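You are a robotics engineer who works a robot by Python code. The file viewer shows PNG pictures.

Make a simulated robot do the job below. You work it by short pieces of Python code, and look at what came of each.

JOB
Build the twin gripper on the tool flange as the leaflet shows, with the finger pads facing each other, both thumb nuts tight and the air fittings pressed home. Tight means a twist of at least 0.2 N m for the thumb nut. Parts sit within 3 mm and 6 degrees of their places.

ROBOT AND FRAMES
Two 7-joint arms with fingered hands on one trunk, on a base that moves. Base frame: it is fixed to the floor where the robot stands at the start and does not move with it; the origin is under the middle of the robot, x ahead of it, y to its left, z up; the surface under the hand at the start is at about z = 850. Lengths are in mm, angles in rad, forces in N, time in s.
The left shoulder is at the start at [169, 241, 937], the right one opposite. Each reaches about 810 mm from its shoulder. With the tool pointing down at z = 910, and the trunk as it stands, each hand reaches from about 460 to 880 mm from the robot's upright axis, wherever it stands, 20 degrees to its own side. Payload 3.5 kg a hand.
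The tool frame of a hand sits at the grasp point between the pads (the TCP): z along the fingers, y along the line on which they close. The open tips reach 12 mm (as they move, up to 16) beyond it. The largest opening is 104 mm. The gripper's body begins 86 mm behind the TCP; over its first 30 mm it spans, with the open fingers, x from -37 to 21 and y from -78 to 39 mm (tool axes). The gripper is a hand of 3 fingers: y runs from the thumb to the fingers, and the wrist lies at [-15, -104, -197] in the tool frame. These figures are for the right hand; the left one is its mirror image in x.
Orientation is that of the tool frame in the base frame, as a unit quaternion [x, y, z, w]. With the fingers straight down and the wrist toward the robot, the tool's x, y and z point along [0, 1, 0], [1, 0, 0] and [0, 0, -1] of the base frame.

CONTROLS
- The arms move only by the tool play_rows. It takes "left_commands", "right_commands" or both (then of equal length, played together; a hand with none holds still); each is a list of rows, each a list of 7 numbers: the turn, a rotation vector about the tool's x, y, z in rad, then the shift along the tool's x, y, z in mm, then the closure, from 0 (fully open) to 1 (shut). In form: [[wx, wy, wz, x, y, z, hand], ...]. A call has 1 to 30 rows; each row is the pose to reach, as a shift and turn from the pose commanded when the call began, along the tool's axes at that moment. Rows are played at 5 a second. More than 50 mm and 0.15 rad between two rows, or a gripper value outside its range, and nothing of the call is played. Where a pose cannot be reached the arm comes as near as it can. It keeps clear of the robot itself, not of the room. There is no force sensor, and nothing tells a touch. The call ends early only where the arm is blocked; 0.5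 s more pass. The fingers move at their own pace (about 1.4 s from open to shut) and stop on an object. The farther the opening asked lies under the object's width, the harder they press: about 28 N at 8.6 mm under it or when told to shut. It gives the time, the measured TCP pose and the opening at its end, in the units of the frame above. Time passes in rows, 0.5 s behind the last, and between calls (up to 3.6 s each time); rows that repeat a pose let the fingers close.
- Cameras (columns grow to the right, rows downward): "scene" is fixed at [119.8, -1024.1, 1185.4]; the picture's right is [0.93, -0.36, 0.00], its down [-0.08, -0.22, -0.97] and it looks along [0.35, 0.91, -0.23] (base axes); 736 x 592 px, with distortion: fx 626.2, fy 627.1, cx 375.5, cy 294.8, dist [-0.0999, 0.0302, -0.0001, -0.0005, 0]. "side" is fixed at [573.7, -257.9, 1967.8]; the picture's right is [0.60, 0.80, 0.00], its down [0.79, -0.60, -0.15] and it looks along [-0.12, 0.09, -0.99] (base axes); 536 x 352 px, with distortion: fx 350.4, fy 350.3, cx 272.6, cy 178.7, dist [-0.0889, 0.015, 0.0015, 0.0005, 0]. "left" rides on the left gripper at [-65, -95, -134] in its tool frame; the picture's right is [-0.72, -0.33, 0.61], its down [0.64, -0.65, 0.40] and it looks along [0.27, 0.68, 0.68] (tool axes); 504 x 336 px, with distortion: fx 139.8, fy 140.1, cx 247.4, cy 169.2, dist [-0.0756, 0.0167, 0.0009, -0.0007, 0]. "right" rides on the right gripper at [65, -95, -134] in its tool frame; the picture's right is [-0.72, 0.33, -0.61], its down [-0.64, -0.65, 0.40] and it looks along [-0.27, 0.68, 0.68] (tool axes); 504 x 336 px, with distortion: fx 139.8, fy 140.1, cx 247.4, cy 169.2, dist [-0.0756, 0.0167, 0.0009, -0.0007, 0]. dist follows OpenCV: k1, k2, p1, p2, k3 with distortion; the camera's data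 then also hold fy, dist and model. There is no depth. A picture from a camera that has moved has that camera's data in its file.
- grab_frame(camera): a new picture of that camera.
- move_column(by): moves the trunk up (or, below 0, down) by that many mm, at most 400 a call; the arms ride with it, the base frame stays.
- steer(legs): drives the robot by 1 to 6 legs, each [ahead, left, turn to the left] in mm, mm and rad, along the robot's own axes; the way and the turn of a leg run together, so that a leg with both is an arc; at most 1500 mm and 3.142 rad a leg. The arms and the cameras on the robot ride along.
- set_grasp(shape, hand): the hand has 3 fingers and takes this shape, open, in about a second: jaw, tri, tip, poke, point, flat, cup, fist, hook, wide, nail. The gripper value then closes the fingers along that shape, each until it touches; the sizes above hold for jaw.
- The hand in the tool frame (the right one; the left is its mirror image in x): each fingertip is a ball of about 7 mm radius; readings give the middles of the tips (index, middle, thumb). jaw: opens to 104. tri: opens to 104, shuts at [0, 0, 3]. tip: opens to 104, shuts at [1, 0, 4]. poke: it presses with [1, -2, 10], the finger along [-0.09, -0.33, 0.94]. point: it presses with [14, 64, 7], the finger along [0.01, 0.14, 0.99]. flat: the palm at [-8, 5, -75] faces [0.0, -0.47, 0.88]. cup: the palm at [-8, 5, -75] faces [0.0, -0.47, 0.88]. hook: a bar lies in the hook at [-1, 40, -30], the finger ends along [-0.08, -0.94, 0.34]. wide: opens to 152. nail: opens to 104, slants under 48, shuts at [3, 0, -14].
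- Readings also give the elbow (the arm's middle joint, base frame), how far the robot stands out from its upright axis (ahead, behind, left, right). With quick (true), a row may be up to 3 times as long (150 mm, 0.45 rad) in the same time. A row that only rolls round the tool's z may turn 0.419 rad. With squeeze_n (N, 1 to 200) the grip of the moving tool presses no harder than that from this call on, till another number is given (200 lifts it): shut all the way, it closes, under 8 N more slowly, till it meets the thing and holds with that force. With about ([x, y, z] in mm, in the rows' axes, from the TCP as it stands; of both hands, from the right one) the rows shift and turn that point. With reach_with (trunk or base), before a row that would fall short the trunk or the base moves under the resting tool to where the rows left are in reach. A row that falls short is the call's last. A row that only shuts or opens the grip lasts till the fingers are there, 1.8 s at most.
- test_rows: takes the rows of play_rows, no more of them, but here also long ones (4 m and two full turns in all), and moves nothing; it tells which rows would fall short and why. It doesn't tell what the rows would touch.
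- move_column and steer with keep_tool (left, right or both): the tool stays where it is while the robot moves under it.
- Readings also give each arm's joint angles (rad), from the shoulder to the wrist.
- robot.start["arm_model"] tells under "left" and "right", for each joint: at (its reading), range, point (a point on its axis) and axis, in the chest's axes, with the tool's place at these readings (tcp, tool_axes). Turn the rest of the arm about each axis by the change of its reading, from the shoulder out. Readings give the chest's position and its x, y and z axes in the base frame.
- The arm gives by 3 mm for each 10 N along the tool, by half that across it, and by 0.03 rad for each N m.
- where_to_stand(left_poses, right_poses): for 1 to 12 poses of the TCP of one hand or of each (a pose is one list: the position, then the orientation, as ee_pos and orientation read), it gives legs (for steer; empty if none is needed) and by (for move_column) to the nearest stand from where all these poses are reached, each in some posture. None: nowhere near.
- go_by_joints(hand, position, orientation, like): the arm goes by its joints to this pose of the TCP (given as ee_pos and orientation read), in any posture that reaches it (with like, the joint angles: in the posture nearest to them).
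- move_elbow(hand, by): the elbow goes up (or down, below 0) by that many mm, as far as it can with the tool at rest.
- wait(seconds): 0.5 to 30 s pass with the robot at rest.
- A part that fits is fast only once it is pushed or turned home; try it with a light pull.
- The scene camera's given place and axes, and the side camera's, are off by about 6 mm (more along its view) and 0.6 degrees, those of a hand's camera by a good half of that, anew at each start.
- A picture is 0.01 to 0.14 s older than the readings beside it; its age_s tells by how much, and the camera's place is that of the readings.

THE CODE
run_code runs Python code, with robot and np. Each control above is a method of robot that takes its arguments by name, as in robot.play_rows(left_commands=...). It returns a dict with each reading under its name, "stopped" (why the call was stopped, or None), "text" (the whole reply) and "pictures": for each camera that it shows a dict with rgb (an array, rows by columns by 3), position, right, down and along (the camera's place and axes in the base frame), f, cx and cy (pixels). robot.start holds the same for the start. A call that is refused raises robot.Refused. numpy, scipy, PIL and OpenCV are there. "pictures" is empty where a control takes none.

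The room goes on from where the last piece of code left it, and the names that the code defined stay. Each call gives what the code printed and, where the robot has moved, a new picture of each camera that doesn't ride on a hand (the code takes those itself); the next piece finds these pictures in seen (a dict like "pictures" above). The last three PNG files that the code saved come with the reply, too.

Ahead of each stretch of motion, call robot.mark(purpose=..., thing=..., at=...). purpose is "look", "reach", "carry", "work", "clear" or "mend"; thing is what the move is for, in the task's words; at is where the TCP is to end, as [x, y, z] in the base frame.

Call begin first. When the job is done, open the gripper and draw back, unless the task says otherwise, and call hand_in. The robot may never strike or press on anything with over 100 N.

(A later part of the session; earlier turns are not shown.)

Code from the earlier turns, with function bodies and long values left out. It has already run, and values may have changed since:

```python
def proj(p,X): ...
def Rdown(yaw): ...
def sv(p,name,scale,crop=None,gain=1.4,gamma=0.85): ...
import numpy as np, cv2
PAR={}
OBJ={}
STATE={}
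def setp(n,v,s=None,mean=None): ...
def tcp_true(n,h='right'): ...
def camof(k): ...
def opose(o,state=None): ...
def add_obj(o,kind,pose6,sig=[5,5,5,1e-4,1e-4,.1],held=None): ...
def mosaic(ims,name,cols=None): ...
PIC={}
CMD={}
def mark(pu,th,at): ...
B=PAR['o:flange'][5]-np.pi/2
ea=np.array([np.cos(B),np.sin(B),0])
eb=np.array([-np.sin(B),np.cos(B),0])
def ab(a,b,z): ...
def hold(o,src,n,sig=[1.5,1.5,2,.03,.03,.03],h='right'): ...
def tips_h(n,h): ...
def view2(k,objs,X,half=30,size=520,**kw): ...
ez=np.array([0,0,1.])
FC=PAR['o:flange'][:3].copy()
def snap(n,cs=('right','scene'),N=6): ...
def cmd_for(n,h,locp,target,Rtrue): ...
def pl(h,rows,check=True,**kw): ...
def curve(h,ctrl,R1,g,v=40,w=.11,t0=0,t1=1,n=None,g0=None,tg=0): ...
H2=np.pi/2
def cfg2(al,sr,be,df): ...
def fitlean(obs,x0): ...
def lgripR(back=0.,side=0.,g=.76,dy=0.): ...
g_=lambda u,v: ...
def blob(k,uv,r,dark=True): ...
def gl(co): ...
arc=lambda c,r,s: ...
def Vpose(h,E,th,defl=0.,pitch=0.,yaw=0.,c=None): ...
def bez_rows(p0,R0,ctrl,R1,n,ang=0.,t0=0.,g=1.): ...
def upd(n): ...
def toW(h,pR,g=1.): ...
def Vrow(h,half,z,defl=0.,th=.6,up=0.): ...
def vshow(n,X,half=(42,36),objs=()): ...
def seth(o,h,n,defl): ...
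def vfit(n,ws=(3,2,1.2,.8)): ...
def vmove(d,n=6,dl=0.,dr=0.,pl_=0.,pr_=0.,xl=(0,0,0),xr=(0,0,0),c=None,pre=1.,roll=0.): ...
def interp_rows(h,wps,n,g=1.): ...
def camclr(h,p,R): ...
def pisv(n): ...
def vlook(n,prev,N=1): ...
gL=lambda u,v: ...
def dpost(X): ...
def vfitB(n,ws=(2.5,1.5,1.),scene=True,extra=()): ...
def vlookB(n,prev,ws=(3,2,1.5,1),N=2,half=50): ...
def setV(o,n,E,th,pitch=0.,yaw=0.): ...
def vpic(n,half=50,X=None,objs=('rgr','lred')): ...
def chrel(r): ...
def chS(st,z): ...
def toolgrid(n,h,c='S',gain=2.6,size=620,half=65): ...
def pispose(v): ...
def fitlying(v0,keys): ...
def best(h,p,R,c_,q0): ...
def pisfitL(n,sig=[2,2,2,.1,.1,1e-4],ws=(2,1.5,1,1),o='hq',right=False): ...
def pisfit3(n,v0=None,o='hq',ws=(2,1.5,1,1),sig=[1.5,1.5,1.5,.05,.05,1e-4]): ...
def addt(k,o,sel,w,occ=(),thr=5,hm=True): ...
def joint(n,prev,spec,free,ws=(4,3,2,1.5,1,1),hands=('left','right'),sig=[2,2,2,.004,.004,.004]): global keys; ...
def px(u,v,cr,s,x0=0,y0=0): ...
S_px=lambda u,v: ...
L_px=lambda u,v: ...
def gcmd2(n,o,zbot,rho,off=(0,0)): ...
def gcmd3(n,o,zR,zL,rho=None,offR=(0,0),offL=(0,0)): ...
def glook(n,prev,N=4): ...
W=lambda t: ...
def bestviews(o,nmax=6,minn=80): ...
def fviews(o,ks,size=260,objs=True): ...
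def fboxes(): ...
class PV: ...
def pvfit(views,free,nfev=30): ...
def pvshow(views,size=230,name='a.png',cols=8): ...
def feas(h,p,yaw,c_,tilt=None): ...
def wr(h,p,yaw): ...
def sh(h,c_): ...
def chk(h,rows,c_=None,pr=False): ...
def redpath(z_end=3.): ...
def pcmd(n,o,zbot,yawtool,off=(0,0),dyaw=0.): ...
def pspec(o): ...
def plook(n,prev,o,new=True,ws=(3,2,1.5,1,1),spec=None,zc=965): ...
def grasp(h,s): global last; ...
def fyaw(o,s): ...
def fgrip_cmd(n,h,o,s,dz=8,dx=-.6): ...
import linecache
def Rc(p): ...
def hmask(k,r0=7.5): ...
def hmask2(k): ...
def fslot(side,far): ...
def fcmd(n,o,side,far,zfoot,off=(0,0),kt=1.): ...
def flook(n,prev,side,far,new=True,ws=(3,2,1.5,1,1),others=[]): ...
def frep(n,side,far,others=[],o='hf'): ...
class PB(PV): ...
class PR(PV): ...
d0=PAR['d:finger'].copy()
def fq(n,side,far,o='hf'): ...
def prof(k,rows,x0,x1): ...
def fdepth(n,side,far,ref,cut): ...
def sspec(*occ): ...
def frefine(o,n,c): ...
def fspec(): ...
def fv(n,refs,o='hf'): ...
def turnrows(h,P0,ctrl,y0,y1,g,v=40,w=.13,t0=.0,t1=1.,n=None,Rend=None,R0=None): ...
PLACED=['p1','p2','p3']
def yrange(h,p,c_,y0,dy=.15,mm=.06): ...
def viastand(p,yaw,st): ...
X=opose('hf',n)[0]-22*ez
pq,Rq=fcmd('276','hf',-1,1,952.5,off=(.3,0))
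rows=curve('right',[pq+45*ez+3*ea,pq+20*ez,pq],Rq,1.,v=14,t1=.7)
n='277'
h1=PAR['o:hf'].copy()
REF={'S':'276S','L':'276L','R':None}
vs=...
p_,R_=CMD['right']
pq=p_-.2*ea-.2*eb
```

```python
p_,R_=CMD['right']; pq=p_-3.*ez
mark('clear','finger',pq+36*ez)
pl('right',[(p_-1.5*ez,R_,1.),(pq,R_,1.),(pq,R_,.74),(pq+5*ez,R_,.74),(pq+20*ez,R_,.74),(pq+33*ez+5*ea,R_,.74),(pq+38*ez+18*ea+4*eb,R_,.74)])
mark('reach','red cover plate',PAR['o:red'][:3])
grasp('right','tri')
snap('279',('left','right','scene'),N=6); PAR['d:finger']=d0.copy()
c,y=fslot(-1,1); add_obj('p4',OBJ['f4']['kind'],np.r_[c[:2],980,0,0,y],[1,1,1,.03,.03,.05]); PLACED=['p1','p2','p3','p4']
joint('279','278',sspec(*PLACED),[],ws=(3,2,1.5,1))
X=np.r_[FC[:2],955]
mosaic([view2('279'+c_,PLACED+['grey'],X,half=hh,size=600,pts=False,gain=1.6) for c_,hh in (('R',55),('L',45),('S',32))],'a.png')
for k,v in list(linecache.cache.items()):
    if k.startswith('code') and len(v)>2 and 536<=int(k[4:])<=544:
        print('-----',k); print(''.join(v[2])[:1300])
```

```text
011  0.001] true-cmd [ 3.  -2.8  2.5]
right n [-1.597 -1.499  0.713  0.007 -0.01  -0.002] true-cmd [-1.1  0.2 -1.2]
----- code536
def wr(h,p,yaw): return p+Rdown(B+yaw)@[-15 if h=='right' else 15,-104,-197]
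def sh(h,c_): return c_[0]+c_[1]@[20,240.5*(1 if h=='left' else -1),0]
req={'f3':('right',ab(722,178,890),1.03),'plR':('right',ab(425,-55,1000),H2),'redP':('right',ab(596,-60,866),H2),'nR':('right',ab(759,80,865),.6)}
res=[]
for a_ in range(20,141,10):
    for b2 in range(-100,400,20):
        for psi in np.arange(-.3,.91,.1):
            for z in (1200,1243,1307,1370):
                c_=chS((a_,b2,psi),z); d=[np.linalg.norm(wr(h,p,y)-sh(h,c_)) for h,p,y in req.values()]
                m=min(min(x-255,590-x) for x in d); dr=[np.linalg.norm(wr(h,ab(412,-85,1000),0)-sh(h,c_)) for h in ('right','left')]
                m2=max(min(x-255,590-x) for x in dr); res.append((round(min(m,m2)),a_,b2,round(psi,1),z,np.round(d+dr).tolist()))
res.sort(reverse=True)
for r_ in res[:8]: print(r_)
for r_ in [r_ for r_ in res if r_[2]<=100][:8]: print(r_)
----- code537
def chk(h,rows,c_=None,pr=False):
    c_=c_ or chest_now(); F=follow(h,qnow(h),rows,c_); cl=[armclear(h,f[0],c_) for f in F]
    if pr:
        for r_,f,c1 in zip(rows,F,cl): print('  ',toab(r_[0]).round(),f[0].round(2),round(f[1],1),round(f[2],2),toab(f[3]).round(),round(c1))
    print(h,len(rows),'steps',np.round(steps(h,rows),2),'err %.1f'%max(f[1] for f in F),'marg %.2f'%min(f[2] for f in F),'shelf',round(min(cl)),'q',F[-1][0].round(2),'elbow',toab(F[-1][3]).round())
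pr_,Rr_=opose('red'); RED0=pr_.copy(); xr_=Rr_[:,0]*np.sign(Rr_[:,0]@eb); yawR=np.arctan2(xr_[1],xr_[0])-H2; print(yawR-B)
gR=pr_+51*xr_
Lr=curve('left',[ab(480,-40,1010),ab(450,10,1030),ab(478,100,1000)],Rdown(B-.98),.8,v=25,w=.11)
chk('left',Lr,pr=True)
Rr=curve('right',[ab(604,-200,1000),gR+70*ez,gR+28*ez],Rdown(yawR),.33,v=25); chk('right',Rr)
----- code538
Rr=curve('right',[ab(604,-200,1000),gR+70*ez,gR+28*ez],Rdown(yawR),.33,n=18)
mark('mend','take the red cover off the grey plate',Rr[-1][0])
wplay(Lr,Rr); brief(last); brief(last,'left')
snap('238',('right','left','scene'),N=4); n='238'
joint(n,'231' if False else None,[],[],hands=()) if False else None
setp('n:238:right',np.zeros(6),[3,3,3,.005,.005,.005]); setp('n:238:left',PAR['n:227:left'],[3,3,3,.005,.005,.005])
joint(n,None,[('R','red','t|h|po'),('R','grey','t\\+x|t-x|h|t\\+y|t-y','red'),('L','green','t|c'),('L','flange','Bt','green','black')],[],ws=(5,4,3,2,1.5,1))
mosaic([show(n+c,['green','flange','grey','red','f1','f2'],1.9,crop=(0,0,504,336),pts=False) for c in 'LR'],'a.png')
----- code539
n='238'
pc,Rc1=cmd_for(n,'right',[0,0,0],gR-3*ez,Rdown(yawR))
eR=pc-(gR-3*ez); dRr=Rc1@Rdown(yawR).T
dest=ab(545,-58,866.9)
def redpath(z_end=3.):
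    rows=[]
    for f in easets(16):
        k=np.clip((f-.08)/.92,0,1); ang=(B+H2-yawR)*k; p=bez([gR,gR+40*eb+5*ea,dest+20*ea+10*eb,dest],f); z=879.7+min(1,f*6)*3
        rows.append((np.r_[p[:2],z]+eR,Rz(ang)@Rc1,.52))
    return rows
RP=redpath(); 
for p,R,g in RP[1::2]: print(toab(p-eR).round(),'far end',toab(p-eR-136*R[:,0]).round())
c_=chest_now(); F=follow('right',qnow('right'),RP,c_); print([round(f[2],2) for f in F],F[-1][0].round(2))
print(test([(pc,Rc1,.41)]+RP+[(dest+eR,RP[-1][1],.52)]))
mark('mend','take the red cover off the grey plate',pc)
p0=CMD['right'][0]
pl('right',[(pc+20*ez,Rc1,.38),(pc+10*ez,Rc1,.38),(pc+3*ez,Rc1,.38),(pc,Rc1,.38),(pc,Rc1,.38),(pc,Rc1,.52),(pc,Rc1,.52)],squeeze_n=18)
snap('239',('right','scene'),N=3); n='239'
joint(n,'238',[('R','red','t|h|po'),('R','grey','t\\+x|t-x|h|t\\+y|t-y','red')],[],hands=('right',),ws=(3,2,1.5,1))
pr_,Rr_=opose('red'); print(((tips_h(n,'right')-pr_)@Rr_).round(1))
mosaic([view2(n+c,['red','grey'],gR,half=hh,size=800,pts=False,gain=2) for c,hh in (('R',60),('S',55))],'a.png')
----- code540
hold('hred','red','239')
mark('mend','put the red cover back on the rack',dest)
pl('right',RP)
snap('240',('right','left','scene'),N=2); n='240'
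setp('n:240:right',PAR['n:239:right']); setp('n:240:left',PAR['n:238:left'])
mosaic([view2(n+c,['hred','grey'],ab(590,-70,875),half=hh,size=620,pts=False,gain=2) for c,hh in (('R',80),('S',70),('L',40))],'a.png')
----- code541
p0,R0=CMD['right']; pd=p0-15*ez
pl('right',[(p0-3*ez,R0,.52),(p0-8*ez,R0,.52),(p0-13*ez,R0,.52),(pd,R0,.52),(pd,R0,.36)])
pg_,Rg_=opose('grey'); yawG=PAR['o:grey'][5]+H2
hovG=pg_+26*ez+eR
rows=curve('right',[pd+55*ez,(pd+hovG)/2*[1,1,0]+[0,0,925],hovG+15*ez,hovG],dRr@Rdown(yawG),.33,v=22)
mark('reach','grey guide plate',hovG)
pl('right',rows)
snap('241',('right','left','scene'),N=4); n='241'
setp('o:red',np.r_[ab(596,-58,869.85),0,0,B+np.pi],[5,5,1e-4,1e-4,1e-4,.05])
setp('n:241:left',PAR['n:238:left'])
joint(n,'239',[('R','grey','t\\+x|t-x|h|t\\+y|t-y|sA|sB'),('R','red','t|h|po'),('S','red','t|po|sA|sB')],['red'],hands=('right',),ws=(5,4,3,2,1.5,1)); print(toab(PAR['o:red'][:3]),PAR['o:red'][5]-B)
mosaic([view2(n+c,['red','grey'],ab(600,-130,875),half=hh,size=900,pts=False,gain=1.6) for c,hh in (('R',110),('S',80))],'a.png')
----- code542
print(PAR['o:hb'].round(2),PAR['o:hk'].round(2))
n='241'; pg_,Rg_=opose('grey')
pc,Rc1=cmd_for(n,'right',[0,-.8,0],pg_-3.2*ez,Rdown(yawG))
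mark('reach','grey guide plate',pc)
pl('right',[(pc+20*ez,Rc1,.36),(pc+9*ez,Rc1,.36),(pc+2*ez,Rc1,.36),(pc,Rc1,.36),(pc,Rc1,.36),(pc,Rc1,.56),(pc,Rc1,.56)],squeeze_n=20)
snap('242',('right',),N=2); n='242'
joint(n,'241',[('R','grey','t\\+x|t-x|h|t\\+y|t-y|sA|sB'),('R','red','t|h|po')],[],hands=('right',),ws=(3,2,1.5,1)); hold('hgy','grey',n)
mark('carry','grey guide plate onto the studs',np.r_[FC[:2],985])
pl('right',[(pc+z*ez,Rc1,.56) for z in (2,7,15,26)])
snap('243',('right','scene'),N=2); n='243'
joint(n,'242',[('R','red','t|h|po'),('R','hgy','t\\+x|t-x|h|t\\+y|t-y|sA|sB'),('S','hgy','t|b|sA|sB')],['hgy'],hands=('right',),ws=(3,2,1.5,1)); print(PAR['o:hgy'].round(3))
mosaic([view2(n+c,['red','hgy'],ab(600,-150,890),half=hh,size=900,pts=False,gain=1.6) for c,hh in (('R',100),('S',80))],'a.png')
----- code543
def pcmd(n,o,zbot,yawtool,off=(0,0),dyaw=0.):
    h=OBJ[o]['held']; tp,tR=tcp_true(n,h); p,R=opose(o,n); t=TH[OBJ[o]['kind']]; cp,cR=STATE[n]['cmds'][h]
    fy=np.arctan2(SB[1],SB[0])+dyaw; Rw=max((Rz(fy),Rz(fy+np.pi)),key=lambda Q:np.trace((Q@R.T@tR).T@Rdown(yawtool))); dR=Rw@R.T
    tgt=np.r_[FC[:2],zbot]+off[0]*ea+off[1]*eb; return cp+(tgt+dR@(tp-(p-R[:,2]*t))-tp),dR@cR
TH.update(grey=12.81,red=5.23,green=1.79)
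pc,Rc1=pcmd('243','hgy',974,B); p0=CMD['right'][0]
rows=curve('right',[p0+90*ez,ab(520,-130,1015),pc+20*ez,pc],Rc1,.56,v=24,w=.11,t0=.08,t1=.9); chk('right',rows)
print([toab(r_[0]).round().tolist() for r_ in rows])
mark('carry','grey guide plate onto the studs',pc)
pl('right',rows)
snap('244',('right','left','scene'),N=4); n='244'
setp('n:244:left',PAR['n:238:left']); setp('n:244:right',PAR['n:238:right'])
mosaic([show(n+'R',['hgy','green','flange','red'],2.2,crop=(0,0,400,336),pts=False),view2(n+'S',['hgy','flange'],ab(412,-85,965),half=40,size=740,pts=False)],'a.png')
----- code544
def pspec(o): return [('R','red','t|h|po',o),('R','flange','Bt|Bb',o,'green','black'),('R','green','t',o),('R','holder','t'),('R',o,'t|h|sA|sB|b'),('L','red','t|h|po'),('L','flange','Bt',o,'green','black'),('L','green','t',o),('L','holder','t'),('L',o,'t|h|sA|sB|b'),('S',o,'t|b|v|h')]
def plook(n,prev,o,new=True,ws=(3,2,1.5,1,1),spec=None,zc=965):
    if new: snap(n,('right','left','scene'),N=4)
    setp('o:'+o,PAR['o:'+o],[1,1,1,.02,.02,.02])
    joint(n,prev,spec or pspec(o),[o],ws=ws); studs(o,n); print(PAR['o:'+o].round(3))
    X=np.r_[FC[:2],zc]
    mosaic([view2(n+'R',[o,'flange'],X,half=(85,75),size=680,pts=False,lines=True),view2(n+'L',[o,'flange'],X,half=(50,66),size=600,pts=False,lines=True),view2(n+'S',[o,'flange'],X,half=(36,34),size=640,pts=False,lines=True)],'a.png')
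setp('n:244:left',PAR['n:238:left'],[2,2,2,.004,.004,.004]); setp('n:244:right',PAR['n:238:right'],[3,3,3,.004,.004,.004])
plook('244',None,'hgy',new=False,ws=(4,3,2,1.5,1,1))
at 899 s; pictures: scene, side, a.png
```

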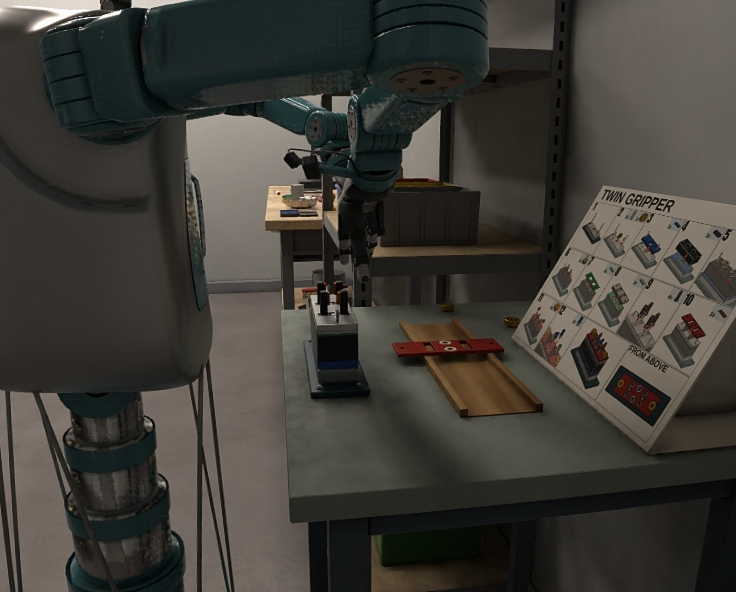

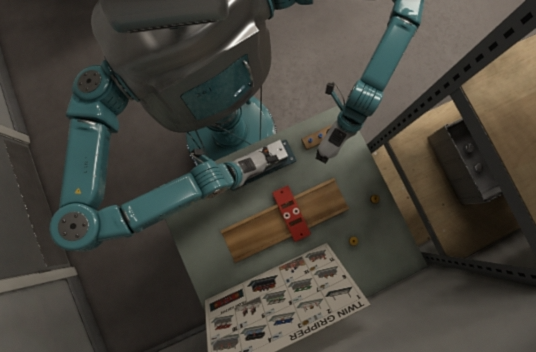

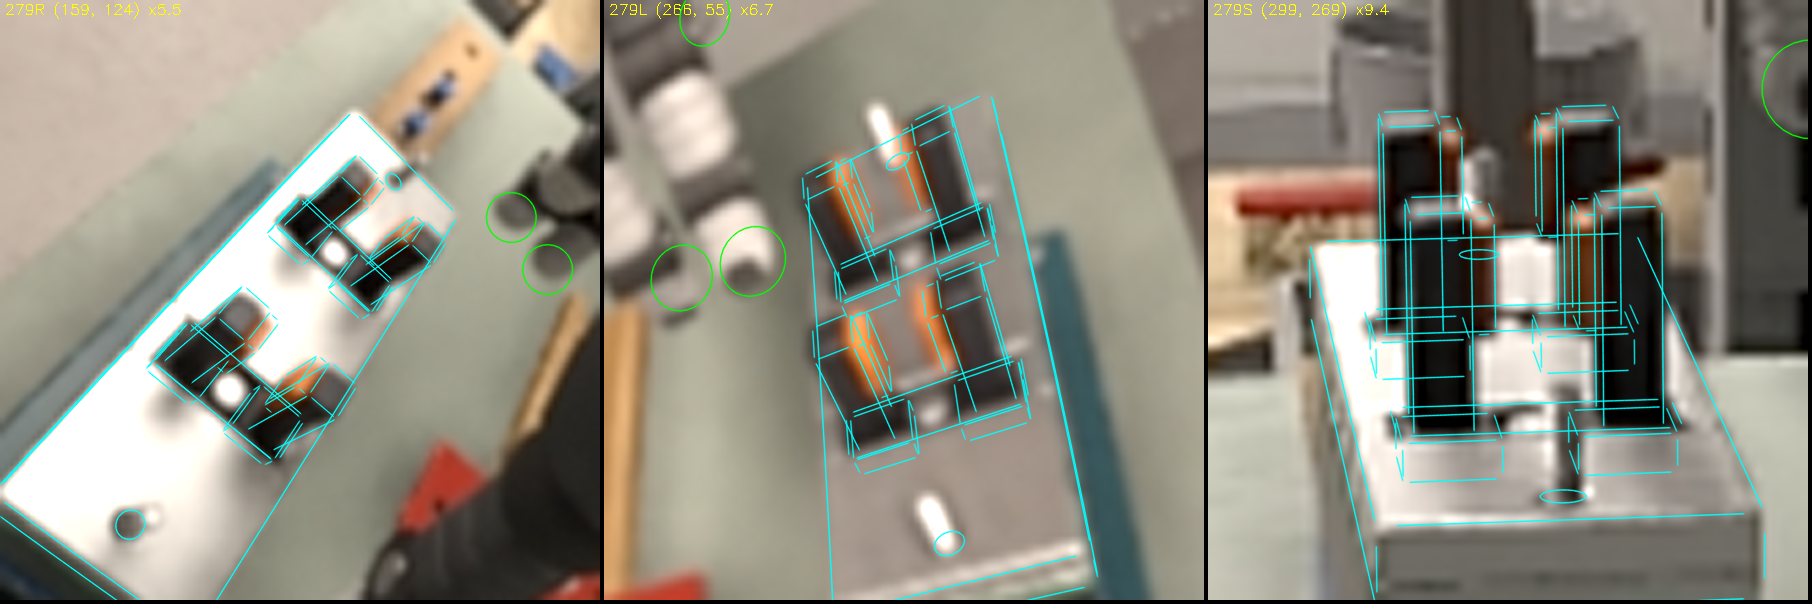

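```python
def gridview(k,h,half=(60,50),size=900,gain=2.6,plane='yz',c0=(0,0,-30)):
    n=PIC[k]['state']; tp,tR=tcp_true(n,h); cam=camof(k); X=tp+tR@np.array(c0,float); uv=proj(cam,X)[0]; H_,W2=cam['f32'].shape[:2]
    cr=(max(0,int(uv[0]-half[0])),max(0,int(uv[1]-half[1])),min(W2,int(uv[0]+half[0])),min(H_,int(uv[1]+half[1]))); s=size/(2*max(half)); im=sv(PIC[k],None,s,cr,gain,.7).copy()
    f=lambda P:tuple(((proj(cam,tp+tR@np.array(P,float))[0]-cr[:2]+.5)*s).round().astype(int).tolist())
    for u in range(-60,61,10):
        for z in range(-70,11,10):
            P=[0,u,z] if plane=='yz' else [u,0,z]; cv2.circle(im,f(P),3 if (u==0 or z==0) else 2,(255,255,0) if (u==0 or z==0) else (0,255,255),-1)
    cv2.putText(im,'%s gap %.0f'%(k,STATE[n]['r'][h+'_finger_gap']),(4,16),0,.6,(255,255,0),1); return im
mosaic([gridview('247S','right'),gridview('243S','right',plane='xz')],'a.png')
cands=[]
for n_,s_ in STATE.items():
    if n_+'S' in PIC and 'r' in s_:
        for h in ('left','right'):
            if h in s_ and 'n:%s:%s'%(n_,h) in PAR:
                g=s_['r'][h+'_finger_gap']; p_,R_=s_[h]
                if 17<g<40 and R_[2,2]<-.98 and p_[2]>850: cands.append((n_,h,round(g),round(float(np.arctan2(R_[1,1],R_[0,1])-B),2),np.round(s_['r'][h+'_fingertips'][1]).tolist()))
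print(cands)
```

```text
[('2', 'right', 33, 0.31, [-9.0, -4.0, -47.0]), ('3', 'right', 19, 0.61, [-9.0, -4.0, -47.0]), ('6', 'right', 20, 0.52, [-9.0, -3.0, -47.0]), ('14', 'right', 17, 0.47, [-9.0, -4.0, -47.0]), ('38', 'right', 22, 1.56, [-11.0, 18.0, 4.0]), ('39', 'right', 37, 0.13, [-9.0, -4.0, -47.0]), ('40', 'right', 37, 0.13, [-9.0, -4.0, -47.0]), ('41', 'right', 20, 0.13, [-8.0, -4.0, -56.0]), ('46', 'right', 35, 1.79, [-9.0, -5.0, -47.0]), ('73', 'right', 23, 1.5, [-9.0, -4.0, -47.0]), ('88', 'left', 24, -0.09, [9.0, 18.0, 4.0]), ('89', 'left', 24, -0.09, [9.0, 18.0, 4.0]), ('90', 'left', 24, -0.09, [9.0, 18.0, 4.0]), ('116', 'right', 26, 1.02, [-10.0, -3.0, -55.0]), ('117', 'right', 26, 0.0, [-9.0, -3.0, -57.0]), ('118', 'right', 26, 0.0, [-9.0, -3.0, -57.0]), ('119', 'right', 26, 0.0, [-9.0, -3.0, -57.0]), ('124', 'right', 24, 0.92, [-9.0, -4.0, -57.0]), ('125', 'right', 24, 0.47, [-9.0, -4.0, -57.0]), ('126', 'right', 24, 0.47, [-9.0, -4.0, -57.0]), ('134', 'right', 30, 0.46, [-9.0, 21.0, 4.0]), ('135', 'right', 29, 0.07, [-9.0, 23.0, 4.0]), ('136', 'right', 29, 0.07, [-9.0, 23.0, 4.0]), ('142', 'right', 36, 1.54, [-9.0, 26.0, 3.0]), ('145', 'right', 24, 0.03, [-9.0, -4.0, -49.0]), ('146', 'right', 24, 0.03, [-9.0, -4.0, -49.0]), ('147', 'right', 23, 0.03, [-10.0, -3.0, -51.0]), ('148', 'right', 24, 1.57, [-10.0, -4.0, -48.0]), ('220', 'left', 30, 0.33, [8.0, 22.0, 4.0]), ('221', 'left', 31, 0.33, [8.0, 22.0, 4.0]), ('227', 'left', 30, 0.33, [9.0, 22.0, 4.0]), ('238', 'left', 19, -0.98, [9.0, 19.0, 4.0]), ('239', 'left', 19, -0.98, [9.0, 19.0, 4.0]), ('240', 'left', 19, -0.98, [9.0, 19.0, 4.0]), ('241', 'left', 19, -0.98, [9.0, 19.0, 4.0]), ('243', 'left', 19, -0.98, [9.0, 19.0, 4.0]), ('244', 'left', 19, -0.98, [9.0, 19.0, 4.0]), ('245', 'left', 19, -0.98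, [9.0, 19.0, 4.0]), ('246', 'left', 19, -0.98, [9.0, 19.0, 4.0]), ('247', 'left', 19, -0.98, [9.0, 19.0, 4.0]), ('248', 'left', 19, -0.98, [9.0, 19.0, 4.0]), ('249', 'left', 19, -0.98, [9.0, 19.0, 4.0]), ('249', 'right', 26, 1.04, [-9.0, -4.0, -47.0]), ('250', 'left', 19, -0.98, [9.0, 19.0, 4.0]), ('250', 'right', 26, 1.05, [-9.0, -4.0, -47.0]), ('251', 'left', 19, -0.98, [9.0, 19.0, 4.0]), ('252', 'left', 19, -0.98, [9.0, 19.0, 4.0]), ('253', 'left', 19, -0.98, [9.0, 19.0, 4.0]), ('254', 'left', 19, -0.98, [9.0, 19.0, 4.0]), ('255', 'left', 19, -0.98, [9.0, 19.0, 4.0]), ('256', 'left', 19, -0.98, [9.0, 19.0, 4.0]), ('257', 'right', 27, 1.01, [-9.0, -4.0, -48.0]), ('258', 'left', 30, -0.98, [9.0, -4.0, -48.0]), ('258', 'right', 27, 1.01, [-9.0, -4.0, -48.0]), ('259', 'left', 26, -0.98, [10.0, -4.0, -47.0]), ('259', 'right', 27, 1.01, [-9.0, -4.0, -48.0]), ('260', 'right', 27, 1.01, [-9.0, -4.0, -48.0]), ('261', 'right', 27, 1.01, [-9.0, -4.0, -48.0]), ('262', 'right', 27, 1.01, [-9.0, -4.0, -48.0]), ('263', 'right', 27, 1.01, [-9.0, -4.0, -48.0]), ('264', 'left', 27, -1.61, [9.0, -4.0, -47.0]), ('264', 'right', 27, 1.01, [-9.0, -4.0, -48.0]), ('265', 'left', 27, 1.83, [9.0, -4.0, -47.0]), ('265', 'right', 27, 1.01, [-9.0, -4.0, -48.0]), ('268', 'right', 27, 1.01, [-9.0, -4.0, -48.0]), ('269', 'right', 27, 1.01, [-9.0, -4.0, -48.0]), ('270', 'right', 27, 1.01, [-9.0, -4.0, -48.0]), ('271', 'left', 25, -1.56, [8.0, -4.0, -47.0]), ('271', 'right', 27, 1.01, [-9.0, -4.0, -48.0]), ('272', 'left', 25, -1.16, [8.0, -4.0, -47.0]), ('272', 'right', 27, 1.41, [-9.0, -4.0, -48.0]), ('273', 'left', 25, -0.57, [8.0, -4.0, -47.0]), ('273', 'right', 27, 1.03, [-9.0, -4.0, -48.0]), ('274', 'left', 25, -0.57, [8.0, -4.0, -47.0]), ('274', 'right', 27, 1.04, [-9.0, -4.0, -48.0]), ('275',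 'left', 25, -0.57, [8.0, -4.0, -47.0]), ('276', 'left', 25, -0.97, [8.0, -4.0, -47.0]), ('277', 'left', 25, -0.97, [8.0, -4.0, -47.0]), ('278', 'left', 25, -0.97, [8.0, -4.0, -47.0]), ('279', 'left', 25, -0.97, [8.0, -4.0, -47.0])]
at 899 s; pictures: a.png
```

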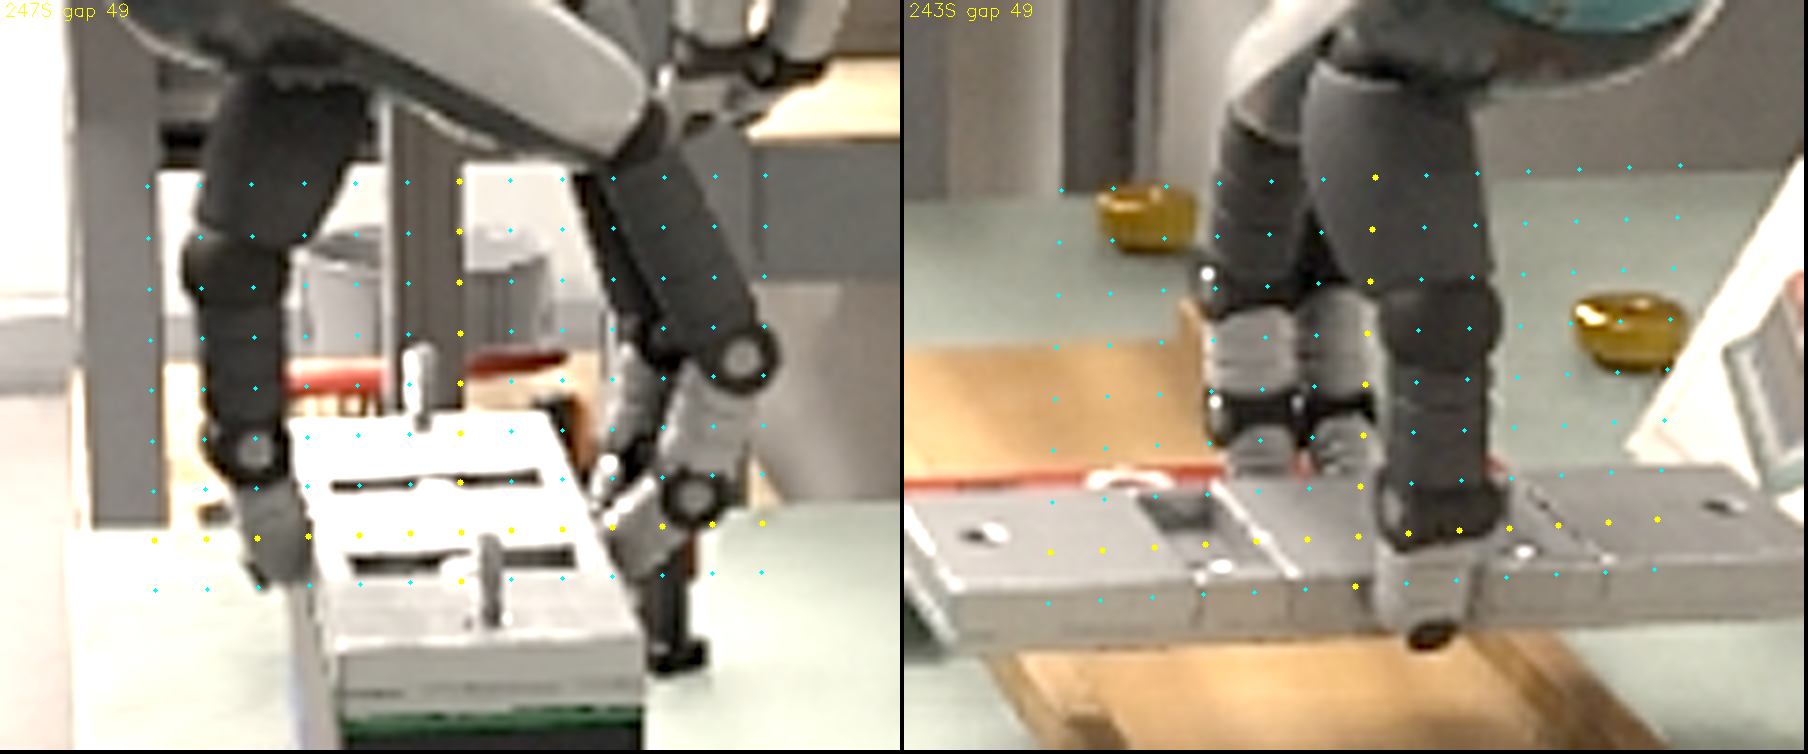

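```python
pr_,Rr_=opose('red'); yawR=PAR['o:red'][5]-H2; print(yawR-B)
pq,Rq=cmd_for('279','right',[0,-.8,0],pr_-2*ez,Rdown(yawR)); hov=pq+22*ez
rows=curve('right',[ab(540,-80,1015),hov+60*ez,hov],Rq,.36,v=28); chk('right',rows)
mark('reach','red cover plate',pq)
pl('right',rows)
snap('280',('right','scene'),N=4); n='280'
joint(n,'279',[('R','red','t|h|po|sA|sB'),('R','flange','Bt|Bb','grey','black'),('R','holder','t')],[],hands=('right',),ws=(4,3,2,1.5,1))
print(((tips_h(n,'right')-pr_)@Rr_).round(1))
mosaic([view2(n+c,['red'],pr_,half=hh,size=900,pts=False,gain=1.6) for c,hh in (('R',90),('S',70))],'a.png')
```

```text
1.5754242196249961
right 10 steps [25.04  0.01] err 0.0 marg 0.35 shelf 302 q [ 1.15  0.33 -1.23  1.28  1.44 -1.05 -0.67] elbow [ 451. -383. 1105.]
t=901.2 stop=None pos=[ 573.6 -181.2  888.3] yaw=1.365 tilt=[-0.007 -0.005] gap=65.6 tips=[[8.6, 40.2, 4.1], [-9.1, 39.9, 3.7], [1.1, -41.0, 2.0]]
  q=[1.457, 0.353, -1.758, 1.278, 1.861, -0.726, -0.688] elbow=[381.9, -475.4, 1173.5] chest=[95.8, -142.7, 1241.8] base=[54.8, -139.7, -0.053]
  read-cmd=[ 1.   1.4 -2.7] rot=[ 0.008 -0.001 -0.013]
  TEXT: right joints allow a turn about the tool's z of: [0.175, -0.698]
right n [-1.597  1.534  0.092  0.01  -0.017 -0.004] true-cmd [-0.7  1.8 -1.9]
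[[  8.4 -42.7  15.3]
 [ -9.3 -42.3  15.9]
 [  1.1  38.5  17. ]]
at 901 s; pictures: scene, side, a.png
```

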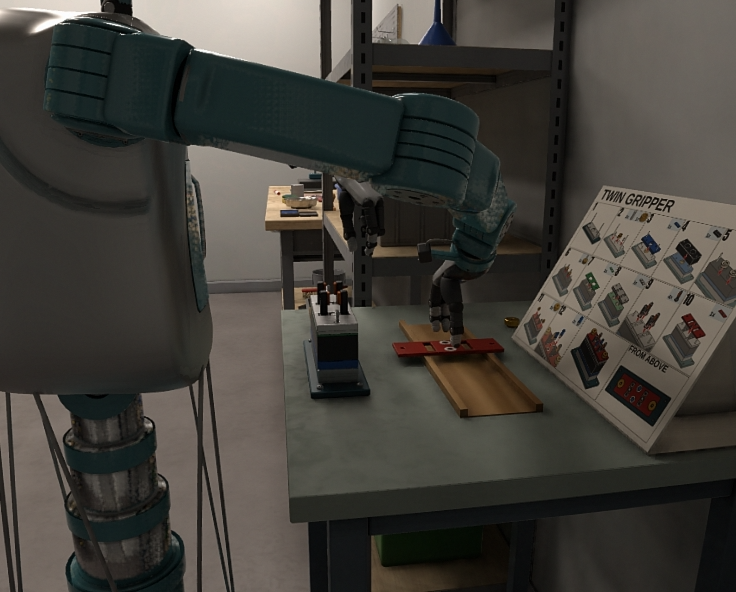

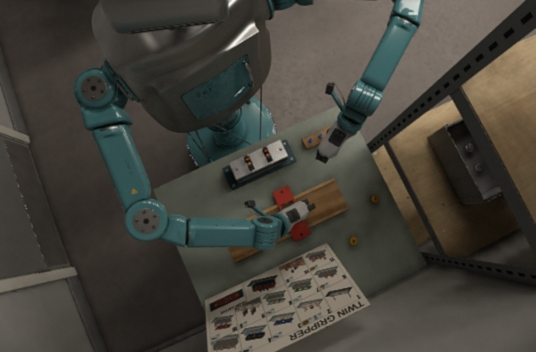

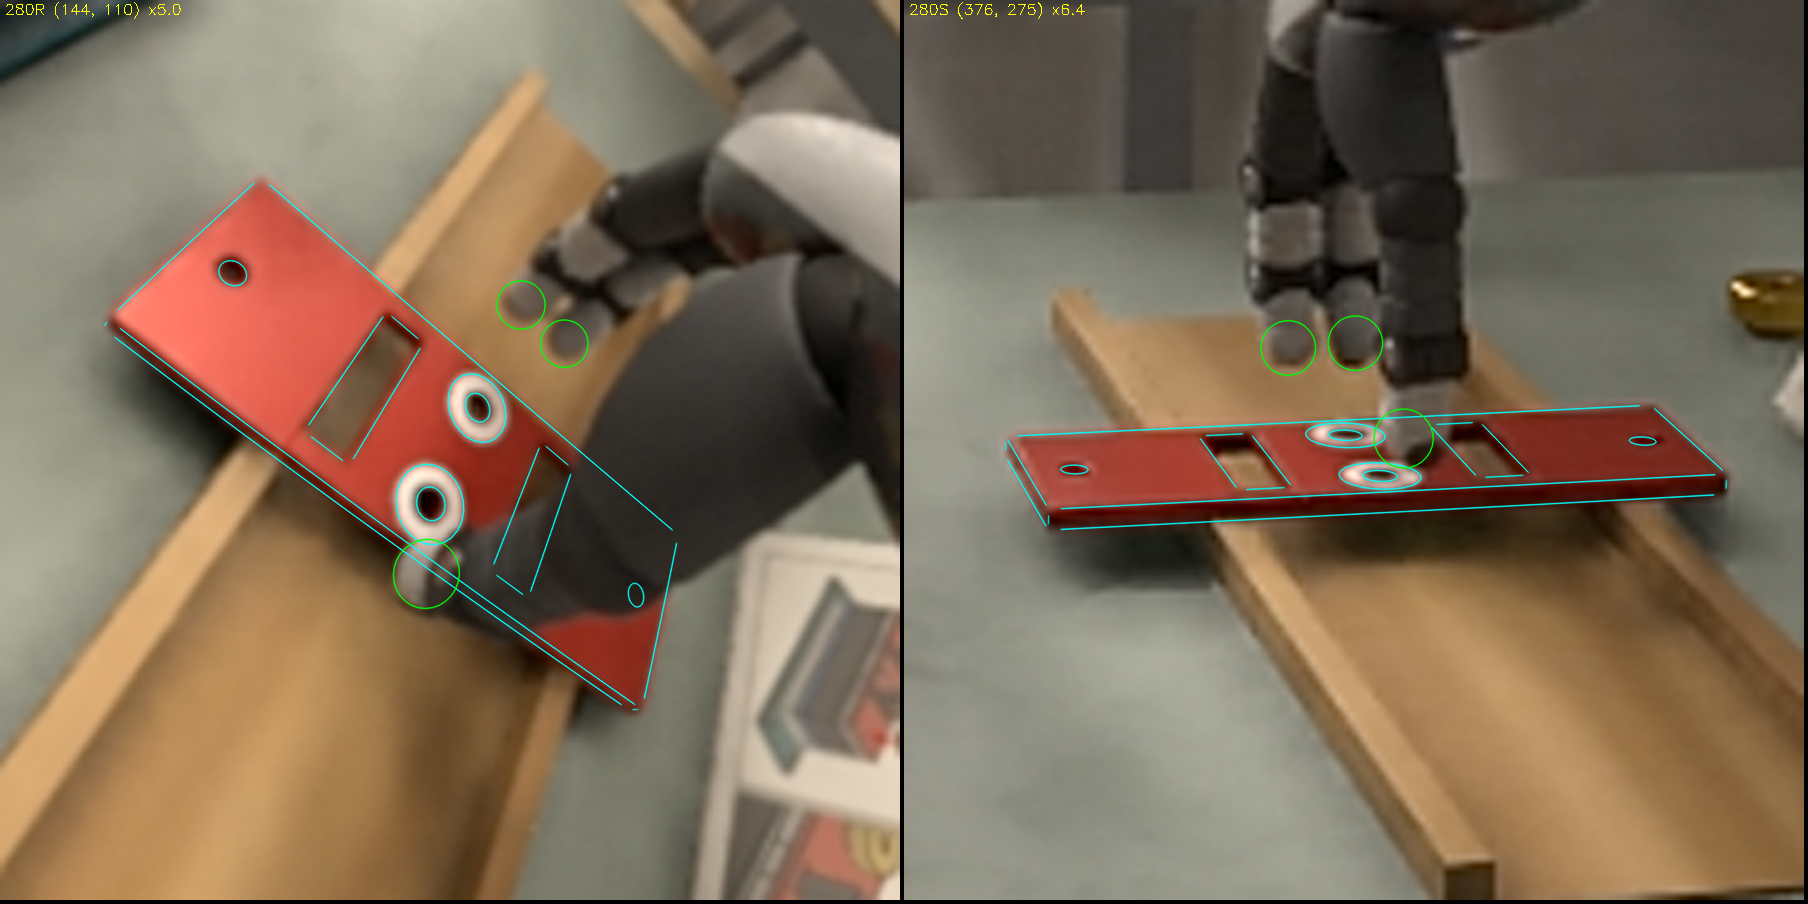

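```python
pq,Rq=cmd_for('280','right',[0,-.6,0],pr_-2.6*ez,Rdown(yawR))
pl('right',[(pq+18*ez,Rq,.36),(pq+8*ez,Rq,.36),(pq+2*ez,Rq,.36),(pq,Rq,.36),(pq,Rq,.36),(pq,Rq,.53),(pq,Rq,.53)],squeeze_n=18)
snap('281',('right','scene'),N=3); n='281'
setp('o:red',PAR['o:red'],[1,1,1e-3,1e-4,1e-4,.02])
joint(n,'280',[('R','red','t|h|po|sA|sB'),('R','flange','Bt|Bb','grey','black'),('R','holder','t'),('S','red','t|h|po|sA|sB')],['red'],hands=('right',),ws=(3,2,1.5,1)); hold('hred','red',n)
pr_,Rr_=opose('red'); print(((tips_h(n,'right')-pr_)@Rr_).round(1))
mosaic([view2(n+c,['red'],pr_,half=hh,size=900,pts=False,gain=1.6) for c,hh in (('R',90),('S',70))],'a.png')
```

```text
t=903.8 stop=None pos=[ 572.4 -183.8  868.3] yaw=1.371 tilt=[-0.021 -0.012] gap=50.3 tips=[[9.0, 33.5, 4.0], [-9.3, 32.7, 4.5], [0.0, -32.8, 3.6]]
  q=[1.426, 0.332, -1.772, 1.222, 1.892, -0.716, -0.747] elbow=[382.1, -468.3, 1159.9] chest=[95.9, -143.4, 1242.4] base=[54.8, -139.7, -0.053]
  read-cmd=[ 0.2  0.6 -0.9] rot=[ 0.005  0.003 -0.009]
  TEXT: right joints allow a turn about the tool's z of: [0.175, -0.698]
right n [-0.721  0.506  0.372  0.01  -0.012 -0.005] true-cmd [ 0.3  0.9 -1.3]
hred [-0.628  0.647  1.914  0.004 -0.008  3.136]
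[[  8.6 -32.8  -6. ]
 [ -9.7 -32.1  -6.6]
 [ -0.8  33.5  -5.4]]
at 904 s; pictures: scene, side, a.png
```

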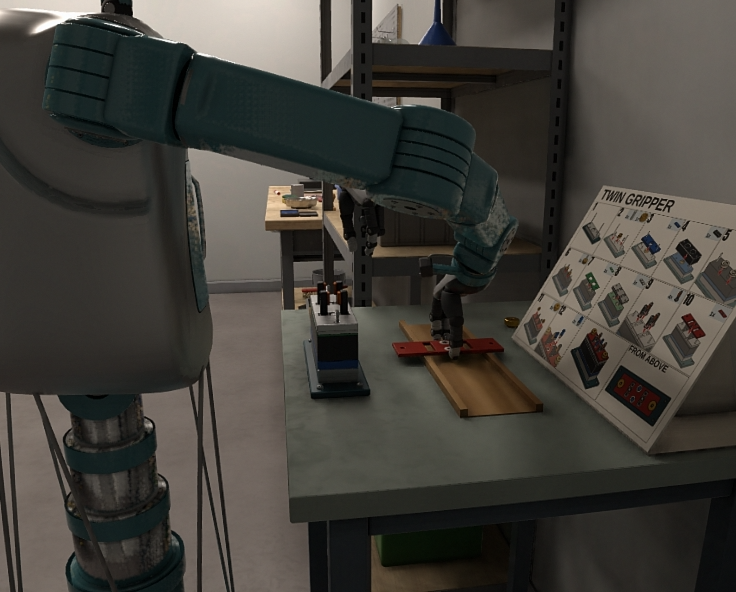

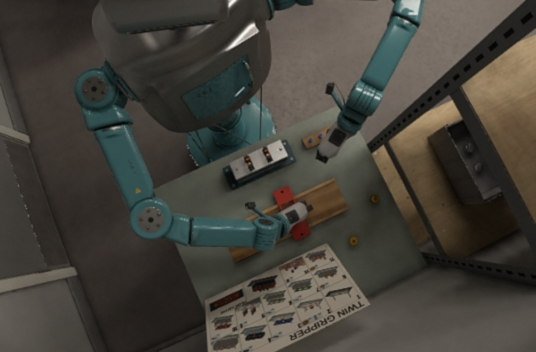

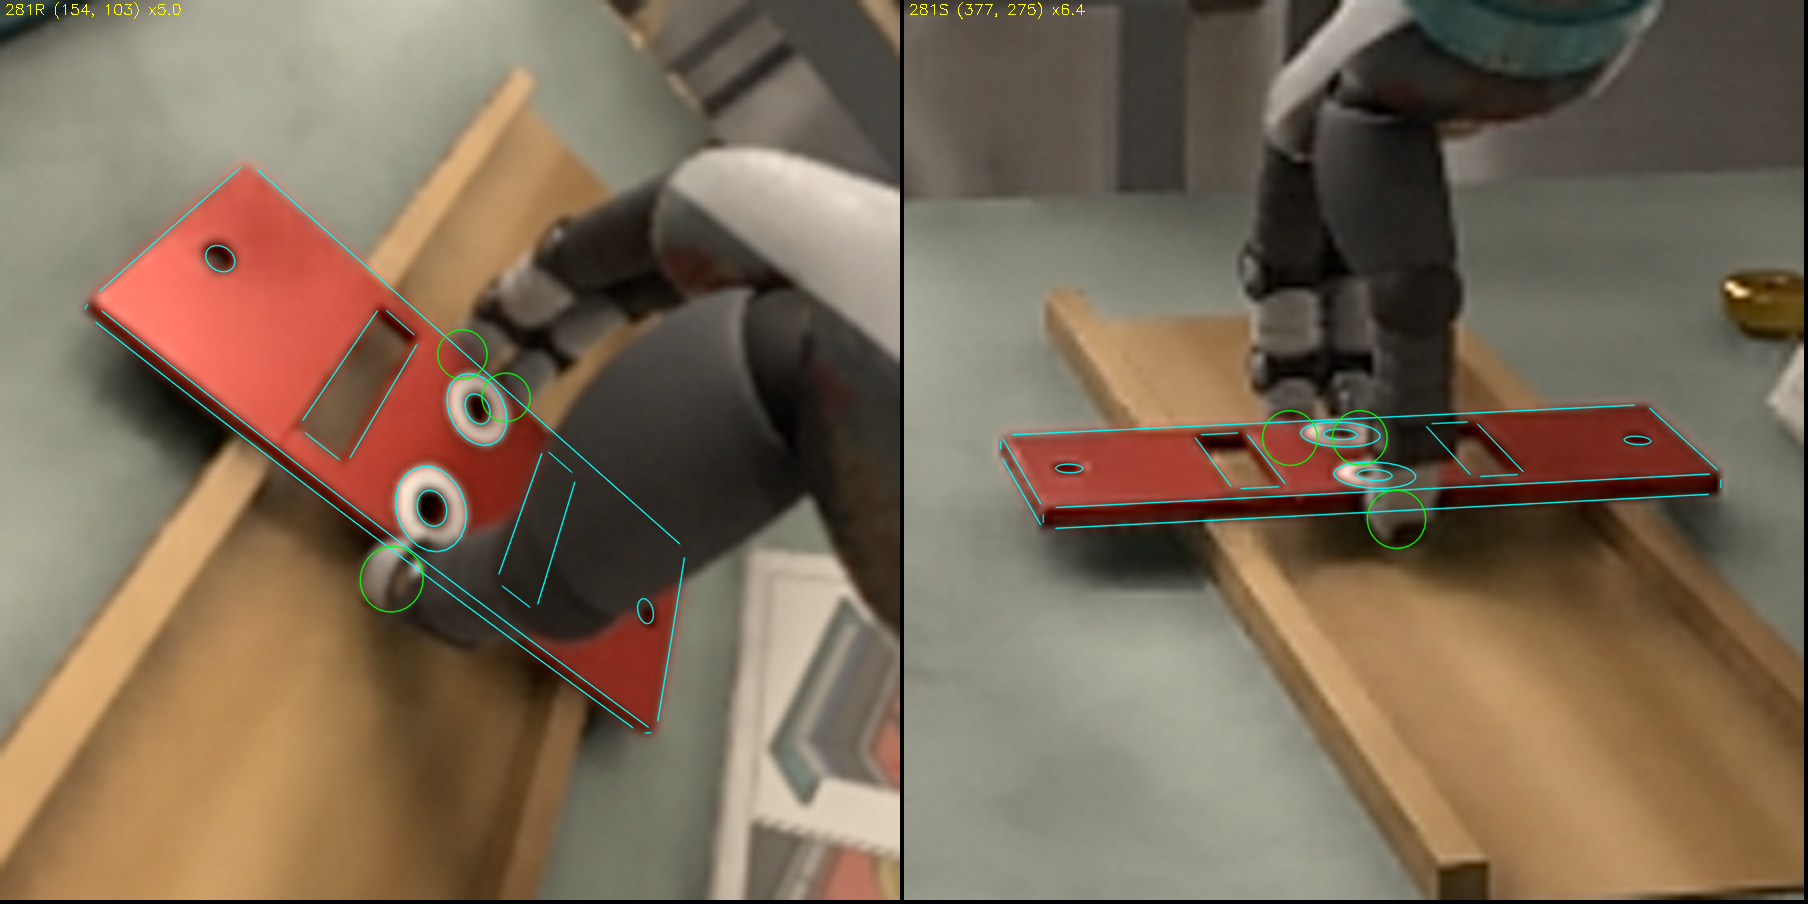

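```python
p_,R_=CMD['right']
mark('carry','red cover plate onto the fingers and studs',np.r_[FC[:2],995])
pl('right',[(p_+z*ez,R_,.53) for z in (2,7,16,28)])
snap('282',('right','scene'),N=3); n='282'
setp('o:hred',PAR['o:hred'],[1,1,1.5,.03,.03,.02])
joint(n,'281',[('R','hred','t|h|po|sA|sB'),('R','flange','Bt|Bb','grey','black'),('R','holder','t'),('S','hred','t|b|h|po|sA|sB')],['hred'],hands=('right',),ws=(3,2,1.5,1)); print(PAR['o:hred'].round(3))
mosaic([view2(n+c,['hred'],pr_+25*ez,half=hh,size=900,pts=False,gain=1.6) for c,hh in (('R',90),('S',70))],'a.png')
```

```text
t=905.7 stop=None pos=[ 573.7 -184.6  895.6] yaw=1.371 tilt=[-0.021 -0.014] gap=51.0 tips=[[9.0, 33.5, 4.0], [-8.3, 32.7, 3.4], [-0.4, -33.6, 3.3]]
  q=[1.477, 0.354, -1.759, 1.279, 1.881, -0.747, -0.691] elbow=[384.1, -477.4, 1179.2] chest=[96.0, -143.5, 1242.4] base=[54.8, -139.7, -0.053]
  read-cmd=[ 1.5 -0.2 -1.6] rot=[ 0.003  0.003 -0.009]
  TEXT: right joints allow a turn about the tool's z of: [0.175, -0.698]
right n [-2.254 -0.829  0.66   0.018 -0.024 -0.012] true-cmd [-0.9 -0.6 -1.6]
[-0.647 -0.069  2.098 -0.007  0.013  3.144]
at 906 s; pictures: scene, side, a.png
```

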